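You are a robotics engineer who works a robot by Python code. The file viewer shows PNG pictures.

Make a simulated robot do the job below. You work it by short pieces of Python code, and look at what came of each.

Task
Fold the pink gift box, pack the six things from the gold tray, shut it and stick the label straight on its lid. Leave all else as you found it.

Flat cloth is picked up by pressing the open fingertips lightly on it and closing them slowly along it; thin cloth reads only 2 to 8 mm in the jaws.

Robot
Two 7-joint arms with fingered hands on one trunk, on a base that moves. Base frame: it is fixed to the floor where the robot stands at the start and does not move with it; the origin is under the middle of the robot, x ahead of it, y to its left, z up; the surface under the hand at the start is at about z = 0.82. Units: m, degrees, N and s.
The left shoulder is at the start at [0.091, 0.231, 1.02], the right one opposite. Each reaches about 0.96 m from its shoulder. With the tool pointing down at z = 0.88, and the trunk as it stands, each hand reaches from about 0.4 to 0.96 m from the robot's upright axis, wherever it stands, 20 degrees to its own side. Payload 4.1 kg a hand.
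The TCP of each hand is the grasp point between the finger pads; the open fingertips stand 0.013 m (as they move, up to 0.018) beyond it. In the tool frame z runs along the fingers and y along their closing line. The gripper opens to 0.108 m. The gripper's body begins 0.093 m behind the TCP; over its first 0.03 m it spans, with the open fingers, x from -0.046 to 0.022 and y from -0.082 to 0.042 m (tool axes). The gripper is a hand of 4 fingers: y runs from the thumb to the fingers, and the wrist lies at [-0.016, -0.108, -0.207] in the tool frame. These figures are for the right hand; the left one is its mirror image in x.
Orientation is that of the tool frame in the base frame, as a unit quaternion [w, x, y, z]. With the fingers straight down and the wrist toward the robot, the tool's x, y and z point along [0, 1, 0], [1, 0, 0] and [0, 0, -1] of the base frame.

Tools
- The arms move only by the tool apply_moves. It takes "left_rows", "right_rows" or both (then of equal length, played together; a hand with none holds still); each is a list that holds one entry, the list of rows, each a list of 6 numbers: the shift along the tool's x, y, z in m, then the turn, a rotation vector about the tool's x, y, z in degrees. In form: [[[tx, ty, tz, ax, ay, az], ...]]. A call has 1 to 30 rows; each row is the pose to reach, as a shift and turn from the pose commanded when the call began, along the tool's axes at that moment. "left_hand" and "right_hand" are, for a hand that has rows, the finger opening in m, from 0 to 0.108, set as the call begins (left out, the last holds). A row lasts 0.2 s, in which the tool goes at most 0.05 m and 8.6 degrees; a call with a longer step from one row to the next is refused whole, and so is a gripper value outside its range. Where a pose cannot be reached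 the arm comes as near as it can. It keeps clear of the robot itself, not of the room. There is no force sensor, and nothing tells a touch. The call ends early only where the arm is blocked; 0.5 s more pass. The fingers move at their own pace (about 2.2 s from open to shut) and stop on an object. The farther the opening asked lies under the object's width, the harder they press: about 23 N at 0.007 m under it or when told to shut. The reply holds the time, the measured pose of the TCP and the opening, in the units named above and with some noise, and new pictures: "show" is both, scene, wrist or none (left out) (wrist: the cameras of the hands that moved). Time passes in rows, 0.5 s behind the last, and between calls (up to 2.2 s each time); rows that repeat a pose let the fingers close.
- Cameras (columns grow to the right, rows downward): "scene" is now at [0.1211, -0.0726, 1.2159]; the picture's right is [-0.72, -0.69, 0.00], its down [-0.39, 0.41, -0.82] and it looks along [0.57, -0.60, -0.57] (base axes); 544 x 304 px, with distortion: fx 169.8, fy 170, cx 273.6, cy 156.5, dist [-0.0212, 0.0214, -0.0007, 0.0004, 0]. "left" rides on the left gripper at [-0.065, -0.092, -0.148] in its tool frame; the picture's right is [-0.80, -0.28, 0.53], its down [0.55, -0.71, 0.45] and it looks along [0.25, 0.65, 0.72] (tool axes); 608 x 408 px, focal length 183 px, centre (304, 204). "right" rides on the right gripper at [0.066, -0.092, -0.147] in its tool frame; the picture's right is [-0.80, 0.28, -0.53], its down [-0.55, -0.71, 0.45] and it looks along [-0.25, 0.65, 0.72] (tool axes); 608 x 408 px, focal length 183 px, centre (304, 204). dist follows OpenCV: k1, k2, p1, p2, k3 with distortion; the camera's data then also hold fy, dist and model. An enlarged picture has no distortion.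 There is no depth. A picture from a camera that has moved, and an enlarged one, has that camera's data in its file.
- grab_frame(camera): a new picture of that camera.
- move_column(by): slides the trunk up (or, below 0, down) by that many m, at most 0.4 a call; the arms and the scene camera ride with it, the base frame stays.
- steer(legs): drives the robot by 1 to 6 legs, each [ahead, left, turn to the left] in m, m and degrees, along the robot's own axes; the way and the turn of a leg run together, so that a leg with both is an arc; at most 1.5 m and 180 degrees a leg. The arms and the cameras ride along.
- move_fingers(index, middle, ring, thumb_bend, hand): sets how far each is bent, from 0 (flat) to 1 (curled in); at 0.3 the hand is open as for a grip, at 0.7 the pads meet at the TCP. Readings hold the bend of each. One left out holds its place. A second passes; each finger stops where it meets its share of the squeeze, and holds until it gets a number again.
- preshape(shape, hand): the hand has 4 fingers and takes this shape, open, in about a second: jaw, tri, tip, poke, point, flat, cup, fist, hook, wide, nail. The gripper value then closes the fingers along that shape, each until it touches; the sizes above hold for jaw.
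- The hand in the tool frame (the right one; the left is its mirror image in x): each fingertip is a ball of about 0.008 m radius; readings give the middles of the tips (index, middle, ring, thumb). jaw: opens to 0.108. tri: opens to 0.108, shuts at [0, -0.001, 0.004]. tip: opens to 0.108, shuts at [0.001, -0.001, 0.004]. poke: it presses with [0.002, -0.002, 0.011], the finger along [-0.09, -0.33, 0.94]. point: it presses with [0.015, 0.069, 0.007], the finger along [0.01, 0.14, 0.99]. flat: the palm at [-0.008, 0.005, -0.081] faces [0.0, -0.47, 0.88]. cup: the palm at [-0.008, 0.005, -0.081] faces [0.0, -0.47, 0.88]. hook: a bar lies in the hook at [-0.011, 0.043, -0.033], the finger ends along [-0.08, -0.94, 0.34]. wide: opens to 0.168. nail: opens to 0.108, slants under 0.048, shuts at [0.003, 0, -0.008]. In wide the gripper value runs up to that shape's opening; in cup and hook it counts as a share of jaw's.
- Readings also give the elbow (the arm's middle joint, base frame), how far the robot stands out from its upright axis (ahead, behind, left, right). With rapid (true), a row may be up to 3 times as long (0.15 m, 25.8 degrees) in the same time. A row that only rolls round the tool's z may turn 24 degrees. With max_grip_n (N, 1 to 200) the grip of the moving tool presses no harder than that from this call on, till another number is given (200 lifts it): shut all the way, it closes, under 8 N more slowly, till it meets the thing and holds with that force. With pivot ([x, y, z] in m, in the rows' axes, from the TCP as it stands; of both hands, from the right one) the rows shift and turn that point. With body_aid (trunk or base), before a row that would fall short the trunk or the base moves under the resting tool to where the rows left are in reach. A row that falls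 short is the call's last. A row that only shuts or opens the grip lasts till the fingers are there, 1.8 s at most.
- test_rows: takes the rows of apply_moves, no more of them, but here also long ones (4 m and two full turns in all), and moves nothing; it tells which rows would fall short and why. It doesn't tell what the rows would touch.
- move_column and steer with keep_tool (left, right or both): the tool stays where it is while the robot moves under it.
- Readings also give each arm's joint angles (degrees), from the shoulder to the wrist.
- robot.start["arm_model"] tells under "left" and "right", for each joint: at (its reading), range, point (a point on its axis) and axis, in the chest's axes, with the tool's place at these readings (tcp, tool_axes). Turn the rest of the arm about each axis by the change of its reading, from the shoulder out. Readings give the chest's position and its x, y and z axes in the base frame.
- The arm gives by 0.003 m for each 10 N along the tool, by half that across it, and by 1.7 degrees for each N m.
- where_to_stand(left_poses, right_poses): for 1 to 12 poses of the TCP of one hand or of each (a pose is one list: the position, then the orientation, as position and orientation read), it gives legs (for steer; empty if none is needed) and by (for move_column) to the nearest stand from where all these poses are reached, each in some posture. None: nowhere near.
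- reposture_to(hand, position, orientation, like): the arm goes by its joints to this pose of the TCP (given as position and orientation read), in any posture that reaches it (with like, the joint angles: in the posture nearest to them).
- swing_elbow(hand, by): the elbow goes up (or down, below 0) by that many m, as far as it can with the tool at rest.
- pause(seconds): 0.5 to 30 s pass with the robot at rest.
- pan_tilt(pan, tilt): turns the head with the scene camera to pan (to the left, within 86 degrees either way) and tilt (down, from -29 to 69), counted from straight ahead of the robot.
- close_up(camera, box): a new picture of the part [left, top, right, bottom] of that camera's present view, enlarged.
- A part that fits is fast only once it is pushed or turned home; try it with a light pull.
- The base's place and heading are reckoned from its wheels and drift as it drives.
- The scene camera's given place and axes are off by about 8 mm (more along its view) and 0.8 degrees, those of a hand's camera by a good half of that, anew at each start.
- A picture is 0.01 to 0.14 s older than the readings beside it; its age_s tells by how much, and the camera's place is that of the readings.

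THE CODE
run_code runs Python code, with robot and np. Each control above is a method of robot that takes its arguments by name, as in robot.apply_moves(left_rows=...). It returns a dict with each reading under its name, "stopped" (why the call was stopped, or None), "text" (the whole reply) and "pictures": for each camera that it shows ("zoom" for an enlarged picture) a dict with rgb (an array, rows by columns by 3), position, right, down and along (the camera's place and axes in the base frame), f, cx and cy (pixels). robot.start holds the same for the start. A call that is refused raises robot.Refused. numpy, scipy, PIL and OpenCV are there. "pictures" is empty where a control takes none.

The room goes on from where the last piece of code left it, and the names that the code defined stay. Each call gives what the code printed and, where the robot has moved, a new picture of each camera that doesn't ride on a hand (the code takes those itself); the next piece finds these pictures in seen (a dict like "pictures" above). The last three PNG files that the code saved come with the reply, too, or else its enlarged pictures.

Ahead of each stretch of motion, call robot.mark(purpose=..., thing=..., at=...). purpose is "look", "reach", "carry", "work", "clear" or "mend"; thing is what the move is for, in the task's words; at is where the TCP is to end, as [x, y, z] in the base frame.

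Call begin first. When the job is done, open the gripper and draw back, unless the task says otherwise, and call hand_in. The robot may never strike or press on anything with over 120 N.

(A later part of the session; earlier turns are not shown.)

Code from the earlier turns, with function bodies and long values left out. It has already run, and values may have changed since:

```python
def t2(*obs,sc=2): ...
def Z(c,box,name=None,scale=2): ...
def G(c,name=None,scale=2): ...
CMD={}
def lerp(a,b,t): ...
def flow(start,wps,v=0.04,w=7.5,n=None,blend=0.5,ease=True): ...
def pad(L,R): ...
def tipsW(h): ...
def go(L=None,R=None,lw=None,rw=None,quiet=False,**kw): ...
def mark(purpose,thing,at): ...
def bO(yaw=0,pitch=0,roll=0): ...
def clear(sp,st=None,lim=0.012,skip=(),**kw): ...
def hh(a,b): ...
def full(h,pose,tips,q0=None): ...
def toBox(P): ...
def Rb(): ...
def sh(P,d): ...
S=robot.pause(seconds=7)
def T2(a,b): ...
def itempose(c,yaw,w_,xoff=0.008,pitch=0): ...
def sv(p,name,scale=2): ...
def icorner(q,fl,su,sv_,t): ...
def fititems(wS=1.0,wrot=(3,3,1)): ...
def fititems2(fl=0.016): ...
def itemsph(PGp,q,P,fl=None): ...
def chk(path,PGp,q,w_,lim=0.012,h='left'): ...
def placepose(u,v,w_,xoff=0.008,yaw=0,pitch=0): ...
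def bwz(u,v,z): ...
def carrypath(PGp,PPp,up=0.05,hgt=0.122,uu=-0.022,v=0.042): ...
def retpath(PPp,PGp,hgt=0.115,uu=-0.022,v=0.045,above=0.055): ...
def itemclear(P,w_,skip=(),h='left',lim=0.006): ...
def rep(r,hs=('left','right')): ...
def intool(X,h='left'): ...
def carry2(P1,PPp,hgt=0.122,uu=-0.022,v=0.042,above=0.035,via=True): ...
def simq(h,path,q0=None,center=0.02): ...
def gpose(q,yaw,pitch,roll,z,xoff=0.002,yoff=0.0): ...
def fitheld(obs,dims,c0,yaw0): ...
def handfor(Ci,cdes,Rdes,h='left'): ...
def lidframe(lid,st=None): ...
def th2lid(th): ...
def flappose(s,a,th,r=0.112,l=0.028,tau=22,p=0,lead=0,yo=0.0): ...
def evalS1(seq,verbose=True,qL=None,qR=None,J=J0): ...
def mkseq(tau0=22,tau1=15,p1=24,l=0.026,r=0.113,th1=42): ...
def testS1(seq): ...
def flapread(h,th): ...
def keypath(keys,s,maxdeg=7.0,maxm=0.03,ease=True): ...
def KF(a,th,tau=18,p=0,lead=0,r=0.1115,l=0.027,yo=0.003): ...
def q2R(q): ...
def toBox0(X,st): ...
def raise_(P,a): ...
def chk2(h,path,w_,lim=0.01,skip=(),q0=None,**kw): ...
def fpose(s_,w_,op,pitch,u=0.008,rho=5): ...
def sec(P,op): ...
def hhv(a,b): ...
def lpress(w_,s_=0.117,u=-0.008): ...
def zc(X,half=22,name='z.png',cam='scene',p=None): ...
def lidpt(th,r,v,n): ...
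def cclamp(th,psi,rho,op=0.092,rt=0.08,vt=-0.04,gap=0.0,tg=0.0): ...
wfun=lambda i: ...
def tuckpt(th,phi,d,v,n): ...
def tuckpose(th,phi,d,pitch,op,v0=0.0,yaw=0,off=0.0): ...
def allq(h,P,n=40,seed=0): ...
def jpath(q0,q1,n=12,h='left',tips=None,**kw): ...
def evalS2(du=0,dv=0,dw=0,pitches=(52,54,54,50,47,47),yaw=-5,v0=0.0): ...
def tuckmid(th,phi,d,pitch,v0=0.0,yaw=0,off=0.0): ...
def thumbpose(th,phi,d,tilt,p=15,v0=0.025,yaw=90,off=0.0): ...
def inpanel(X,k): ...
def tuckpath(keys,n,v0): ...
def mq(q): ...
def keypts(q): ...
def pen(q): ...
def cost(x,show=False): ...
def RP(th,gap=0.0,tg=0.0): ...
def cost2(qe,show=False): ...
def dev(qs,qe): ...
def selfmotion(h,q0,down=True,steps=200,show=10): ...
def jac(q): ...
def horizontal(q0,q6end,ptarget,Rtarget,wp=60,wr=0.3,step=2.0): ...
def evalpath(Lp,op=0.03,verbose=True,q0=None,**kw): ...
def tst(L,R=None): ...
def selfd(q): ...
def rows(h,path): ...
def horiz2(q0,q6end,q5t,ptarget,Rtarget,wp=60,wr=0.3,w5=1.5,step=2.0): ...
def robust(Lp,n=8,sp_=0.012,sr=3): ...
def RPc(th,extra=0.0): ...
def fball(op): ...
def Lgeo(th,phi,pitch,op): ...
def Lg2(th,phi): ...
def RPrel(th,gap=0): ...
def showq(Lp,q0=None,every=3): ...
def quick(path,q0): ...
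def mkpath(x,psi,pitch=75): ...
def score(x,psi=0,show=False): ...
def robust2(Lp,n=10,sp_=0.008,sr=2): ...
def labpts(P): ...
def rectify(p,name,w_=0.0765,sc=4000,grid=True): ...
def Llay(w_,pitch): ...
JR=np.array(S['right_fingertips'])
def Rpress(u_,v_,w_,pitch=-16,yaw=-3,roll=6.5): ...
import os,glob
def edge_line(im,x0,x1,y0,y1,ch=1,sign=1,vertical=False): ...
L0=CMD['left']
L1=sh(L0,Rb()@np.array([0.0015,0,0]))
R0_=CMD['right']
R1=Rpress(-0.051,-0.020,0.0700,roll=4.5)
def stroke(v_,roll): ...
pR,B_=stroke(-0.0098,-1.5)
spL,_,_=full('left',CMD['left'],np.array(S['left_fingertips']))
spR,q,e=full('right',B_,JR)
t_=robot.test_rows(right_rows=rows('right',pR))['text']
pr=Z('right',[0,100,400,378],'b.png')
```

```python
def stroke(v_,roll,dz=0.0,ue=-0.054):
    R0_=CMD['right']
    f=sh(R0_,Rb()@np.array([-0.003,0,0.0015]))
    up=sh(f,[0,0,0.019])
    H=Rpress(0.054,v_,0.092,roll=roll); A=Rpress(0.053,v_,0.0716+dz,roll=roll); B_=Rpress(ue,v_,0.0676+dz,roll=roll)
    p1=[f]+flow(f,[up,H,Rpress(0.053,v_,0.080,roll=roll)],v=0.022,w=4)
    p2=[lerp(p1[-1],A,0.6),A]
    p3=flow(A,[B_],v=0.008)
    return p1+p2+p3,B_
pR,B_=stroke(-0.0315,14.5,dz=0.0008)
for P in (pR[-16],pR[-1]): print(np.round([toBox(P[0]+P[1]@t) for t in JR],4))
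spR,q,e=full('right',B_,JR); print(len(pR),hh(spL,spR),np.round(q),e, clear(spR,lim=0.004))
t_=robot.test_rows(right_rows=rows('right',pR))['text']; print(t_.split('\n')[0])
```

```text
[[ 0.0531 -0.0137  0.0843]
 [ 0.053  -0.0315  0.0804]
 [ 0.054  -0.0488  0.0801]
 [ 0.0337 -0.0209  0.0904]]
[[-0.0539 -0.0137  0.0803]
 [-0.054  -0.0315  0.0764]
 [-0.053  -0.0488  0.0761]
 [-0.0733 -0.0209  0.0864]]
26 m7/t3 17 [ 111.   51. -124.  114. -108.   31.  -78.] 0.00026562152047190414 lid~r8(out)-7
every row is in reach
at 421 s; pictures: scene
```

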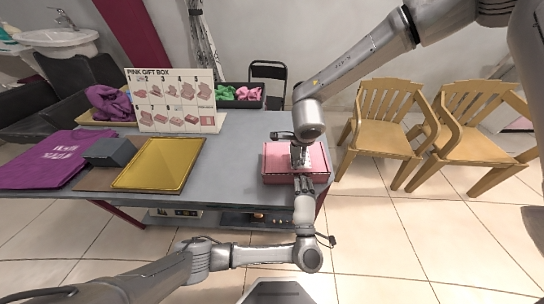

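```python
pR,B_=stroke(-0.032,16,dz=0.001)
t_=robot.test_rows(right_rows=rows('right',pR))['text']; assert 'short' not in t_
mark('work','label',B_[0])
r=go(R=pR)
print(np.round([toBox(x) for x in tipsW('right')],4))
pr=Z('right',[0,100,400,378],'b.png')
ps=Z('scene',[252,122,352,198],'a.png')
```

```text
t 426.7 stopped None chest z 1.1899
  l [-0.1271 -0.1122  0.0473] [-0.  74.  -3.1] err mm [ 0.2  0.7 -0.2] deg 0.2 w 0.0073 wide [0.68, 0.68, 0.68, 0.67]
     tips [[-0.0077, 0.0104, 0.004], [0.0099, 0.0106, 0.0042], [0.0291, 0.0114, -0.0002], [0.0, -0.0125, 0.0029]] q [24.9, 7.4, -83.6, 85.8, -86.3, -90.9, 103.1] elb [-0.37  0.23  0.02]
  r [-0.0848 -0.1086  0.0896] [ -2.8 -15.4  15.3] err mm [ 5.2 -0.9  3.6] deg 1.0 w 0.0037 jaw [0.68, 0.68, 0.69, 0.68]
     tips [[0.0086, 0.0105, 0.0052], [-0.011, 0.0093, 0.0041], [-0.0268, 0.0096, 0.0012], [0.0019, -0.0111, 0.0028]] q [108.8, 52.7, -121.4, 113.8, -108.2, 32.1, -80.7] elb [-0.2  -0.41  0.54]
[[-0.0476 -0.0149  0.0843]
 [-0.0493 -0.0341  0.0805]
 [-0.049  -0.0501  0.079 ]
 [-0.0682 -0.0225  0.0903]]
at 427 s; pictures: scene, b.png, a.png
```

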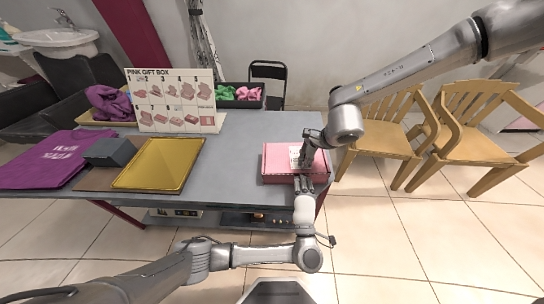

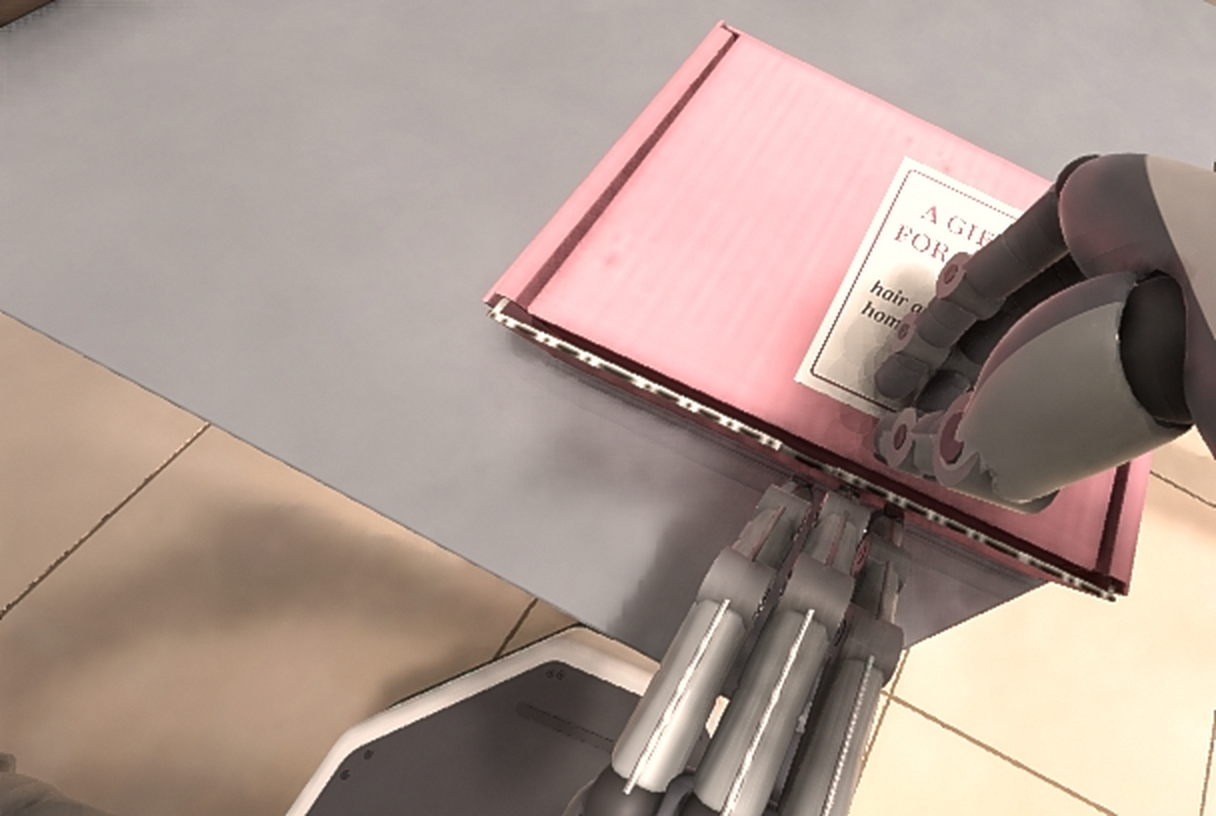

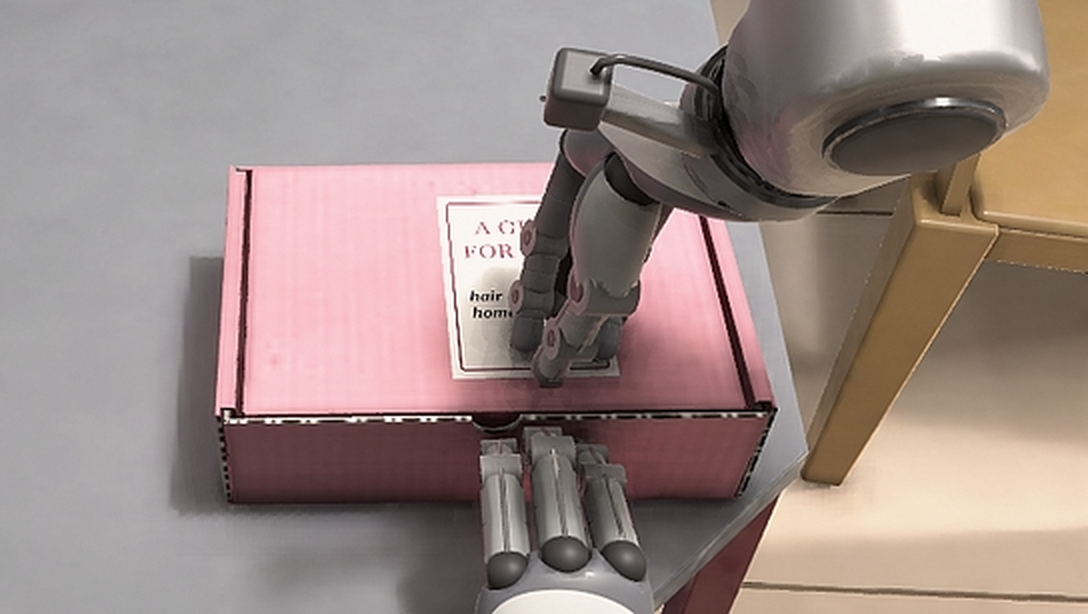

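```python
L0=CMD['left']; R0_=CMD['right']
La=sh(L0,Rb()@np.array([-0.035,0,0.025])); Le=(bwz(-0.20,-0.01,0.14),bO(0,84,-3))
Ra=sh(R0_,Rb()@np.array([0.002,0,0.05])); Re=(bwz(0.0,-0.075,0.215),bO(-3,-12,8))
pL=flow(L0,[La,Le],v=0.02,n=11); pR=flow(R0_,[Ra,Re],v=0.02,n=11)
pL,pR=pad(pL,pR)
sl=chk2('left',pL,lambda i:min(0.08,0.006+0.01*(i+1)),lim=0.01)
sr=chk2('right',pR,lambda i:min(0.08,0.004+0.01*(i+1)),lim=0.01)
print([hh(a,b) for a,b in zip(sl,sr)])
print(tst(pL,pR))
```

```text
l 0 [-0.106 -0.029  0.052] F~i8(out)6 
  q end [ 23.   9. -90. 101. -99. -97.  88.]
   r 0 [-0.062 -0.024  0.095] lid~r8(out)-0 
  q end [ 121.   61. -122.  106.  -83.   42. -111.]
['m7/t3 19', 'm7/t3 27', 'i8/t3 36', 'i8/t3 44', 'i8/t3 53', 'i8/t3 65', 'i8/t3 79', 'i8/t3 97', 'i8/t3 119', 'i8/t3 136', 'i8/t3 144']
every row is in reach
at 427 s; pictures: scene
```

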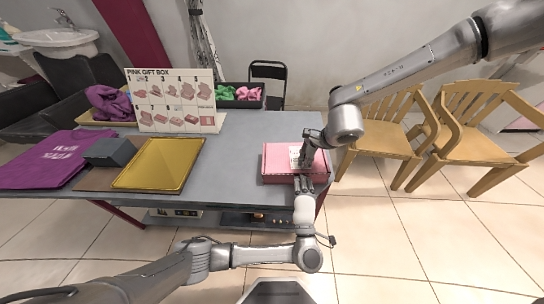

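```python
mark('clear','pink gift box',Re[0])
r=go(L=pL,R=pR,lw=0.08,rw=0.08)
pr=G('right','a.png')
pl=G('left','b.png')
ps=Z('scene',[252,122,352,198],'c.png')
```

```text
t 429.3 stopped None chest z 1.1908
  l [-0.226  -0.0933  0.14  ] [-0.  83.8 -2.9] err mm [ 2. -0. -0.] deg 0.3 w 0.0821 wide [0.41, 0.4, 0.41, 0.39]
     tips [[-0.0091, 0.0468, 0.0042], [0.0104, 0.0484, 0.0039], [0.028, 0.0477, 0.0001], [0.0057, -0.0476, 0.0045]] q [23.3, 8.8, -89.9, 101.9, -99.2, -97.1, 87.3] elb [-0.38  0.24  0.02]
  r [-0.0255 -0.1589  0.2143] [ -3.3 -12.2   8.3] err mm [ 2.7  0.  -0.7] deg 0.4 w 0.0835 jaw [0.4, 0.41, 0.4, 0.39]
     tips [[0.0093, 0.0468, 0.0054], [-0.01, 0.0471, 0.0049], [-0.0273, 0.0481, 0.0003], [-0.0047, -0.0468, 0.0034]] q [119.5, 61.9, -121.2, 106.2, -83.4, 42.7, -111.4] elb [-0.26 -0.44  0.6 ]
at 429 s; pictures: scene, a.png, b.png, c.png
```

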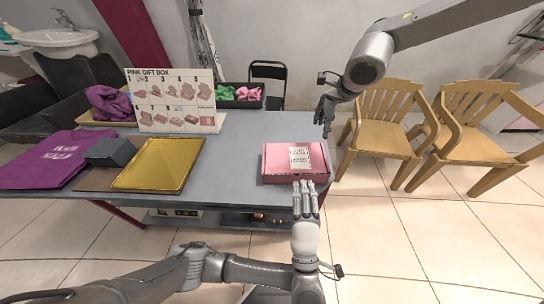

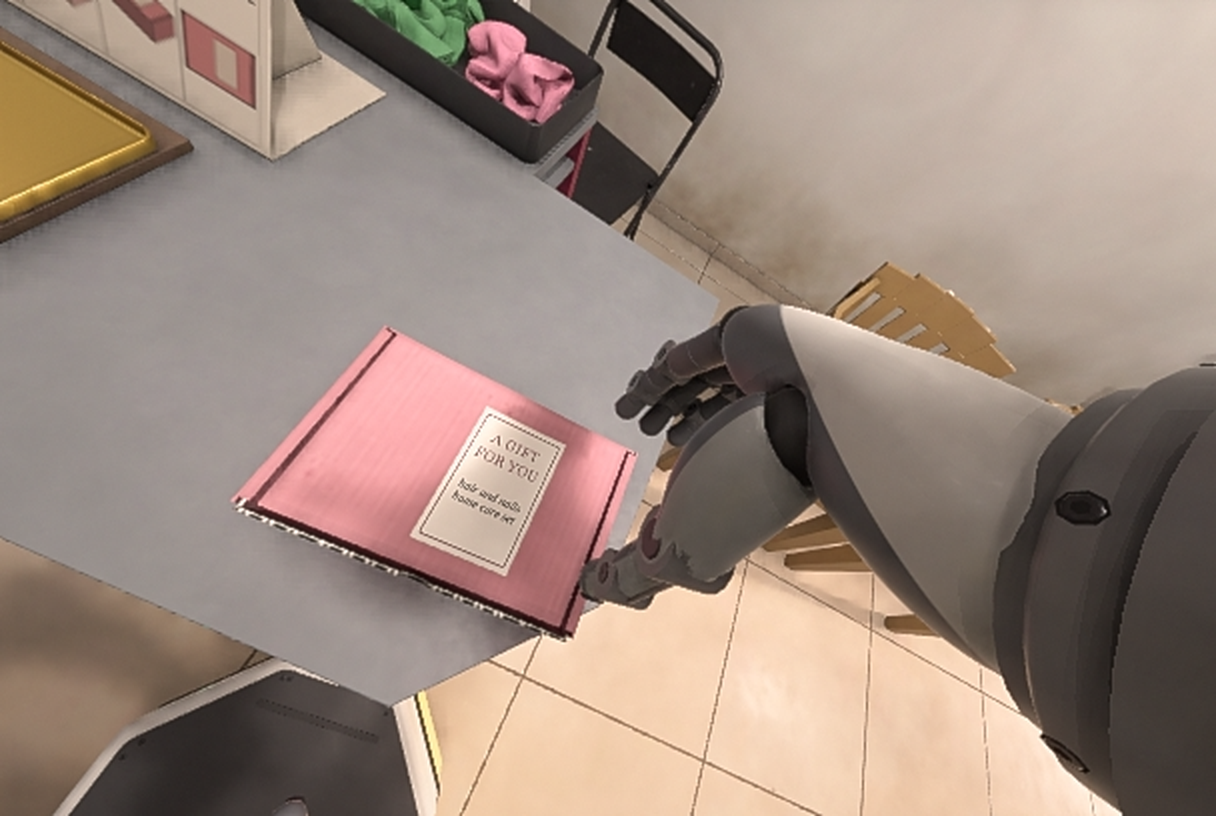

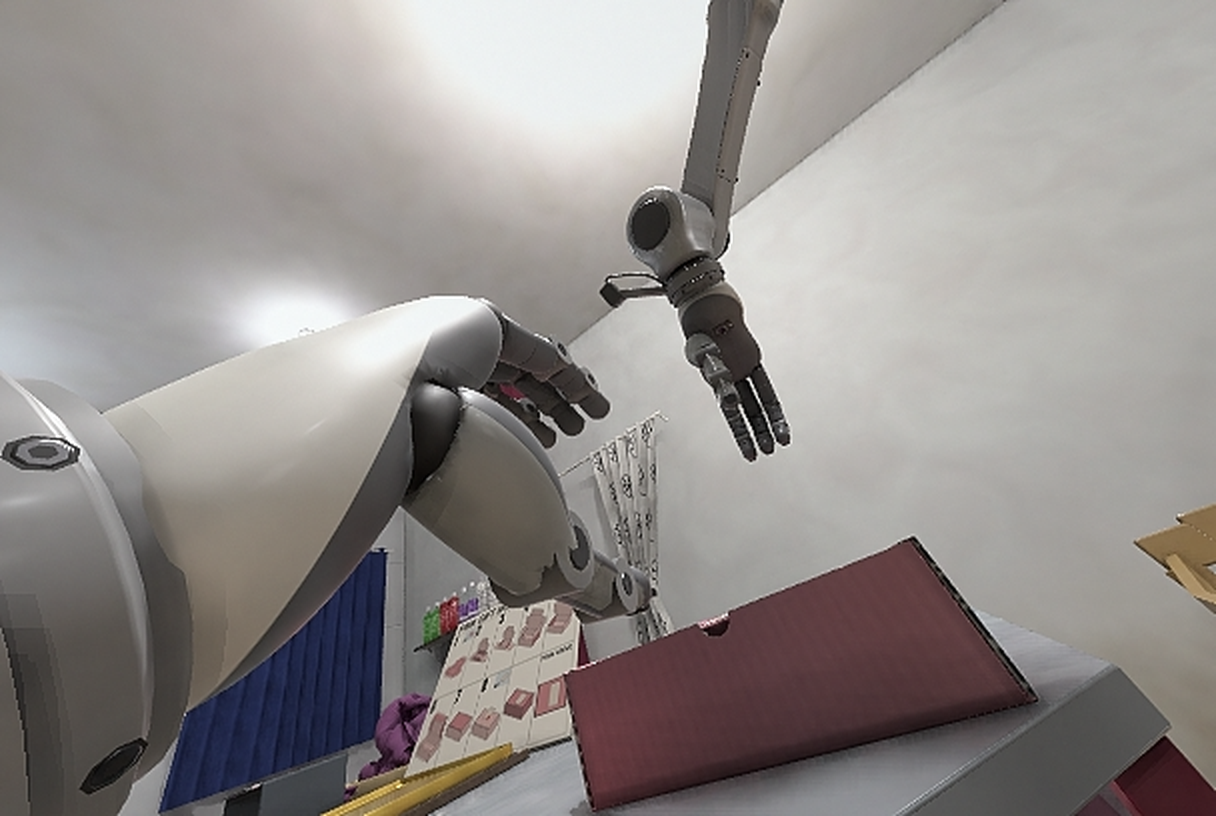

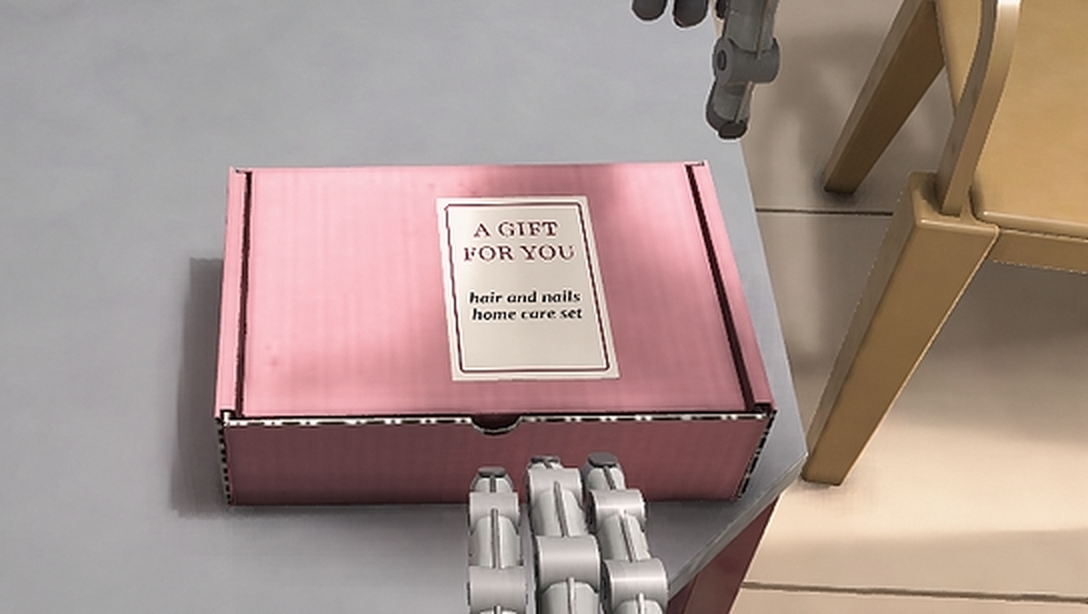

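```python
pr=Z('right',[105,150,335,330],'a.png')
im=rectify(pr,'b.png',w_=0.0745)
im0=rectify(pr,'/tmp/x.png',w_=0.0745,grid=False); os.remove('/tmp/x.png')
pl=Z('left',[270,255,530,408],'c.png')
```

```text
at 429 s; pictures: a.png, b.png, c.png
```

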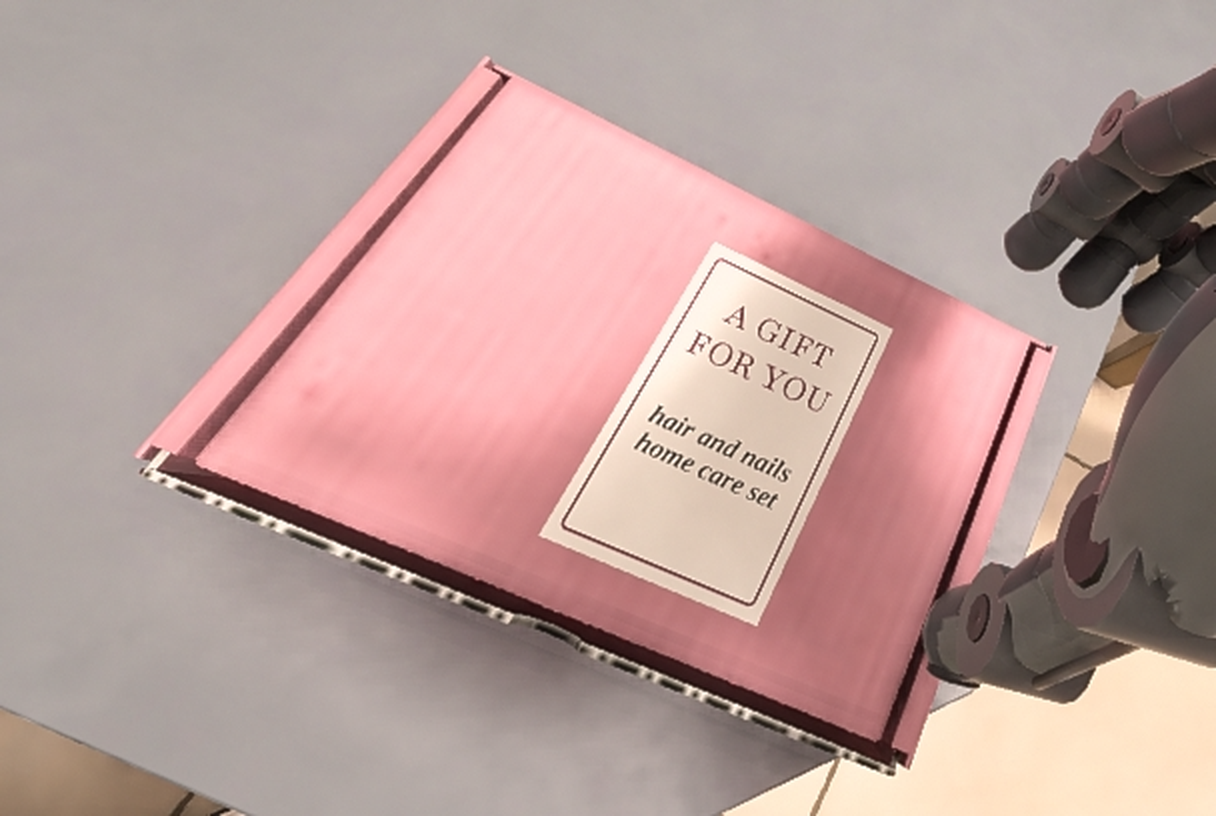

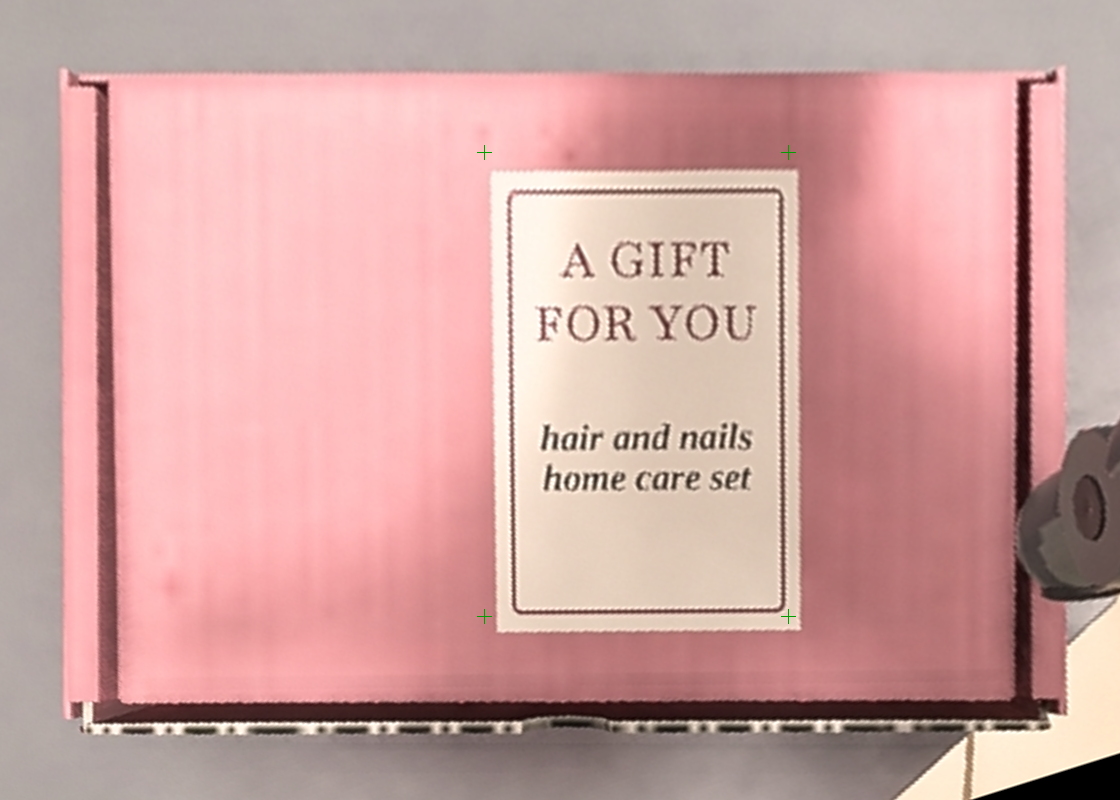

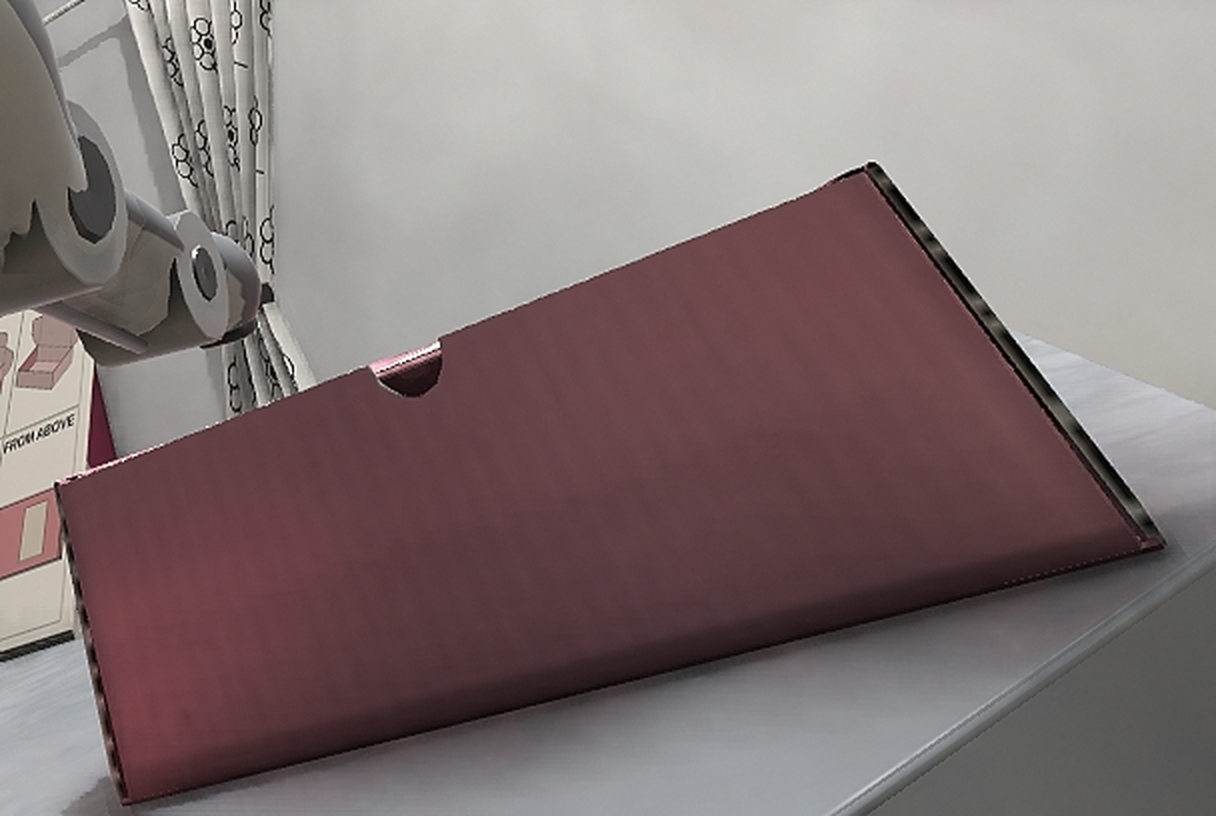

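```python
print('label far',edge_line(im0,500,790,160,182),'near',edge_line(im0,505,790,620,642,sign=-1))
print('label left',edge_line(im0,180,620,482,504,vertical=True),'right',edge_line(im0,180,620,790,812,sign=-1,vertical=True))
print('lid front',edge_line(im0,130,1000,690,712,ch=0,sign=-1),'lid back',edge_line(im0,130,1000,62,85,ch=0,sign=1))
print('lid left',edge_line(im0,100,690,100,130,ch=0,vertical=True),'lid right',edge_line(im0,100,480,1005,1025,ch=0,sign=-1,vertical=True))
ps=Z('scene',[252,122,352,198])
for n_,a,b in [('lid FL',(196,462),(245,416)),('lid FR',(880,741),(748,409)),('label near-left',(540,535),(453,381)),('label far-left',(715,242),(436,198)),('label far-right',(893,328),(586,196)),('label near-right',(758,625),(620,377))]:
    X,e=t2((pr,*a),(ps,*b)); print(n_,np.round(toBox(X),4),e)
Z('scene',[118,62,228,138],'a.png')
Z('scene',[0,60,280,210],'b.png')
Z('right',[80,0,150,62],'c.png')
```

```text
label far (-0.35, 170.3, 268) near (-0.43, 630.6, 282)
label left (0.8, 493.2, 439) right (0.27, 798.8, 422)
lid front (-0.21, 701.1, 768) lid back (-0.0, 73.2, 622)
lid left (1.04, 113.3, 537) lid right (-0.32, 1016.2, 349)
lid FL [-0.0754  0.1123  0.0691] [0.0002, 0.0002]
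lid FR [-0.0746 -0.1147  0.0705] [0.0003, 0.0003]
label near-left [-0.0575  0.0166  0.0703] [0.0007, 0.0007]
label far-left [0.0577 0.018  0.074 ] [0.0011, 0.0011]
label far-right [ 0.0583 -0.0587  0.0742] [0.0007, 0.0007]
label near-right [-0.0568 -0.06    0.0716] [0.0007, 0.0007]
at 429 s; pictures: a.png, b.png, c.png
```

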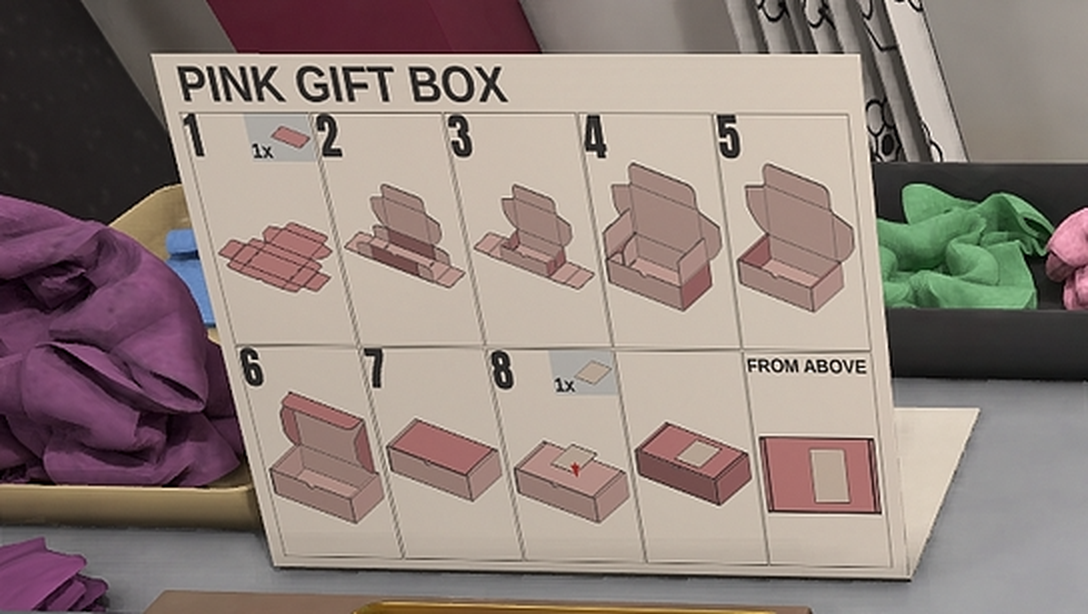

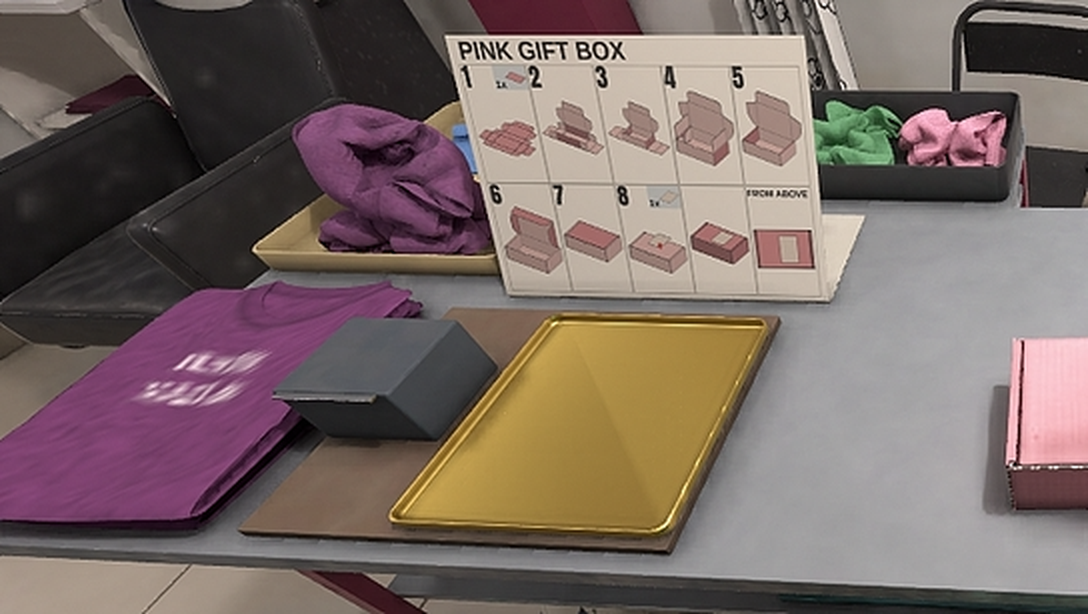

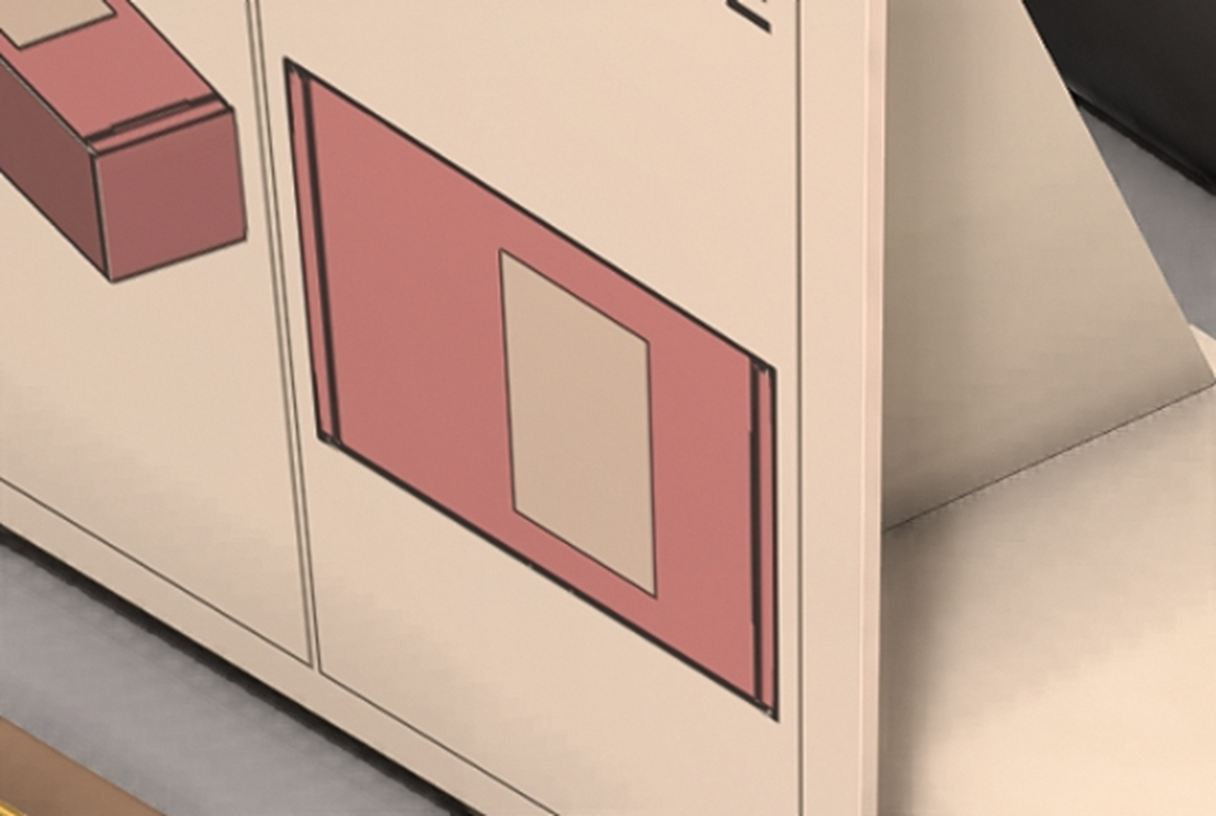

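Request:
hand_in()

```text
Handed in.
```

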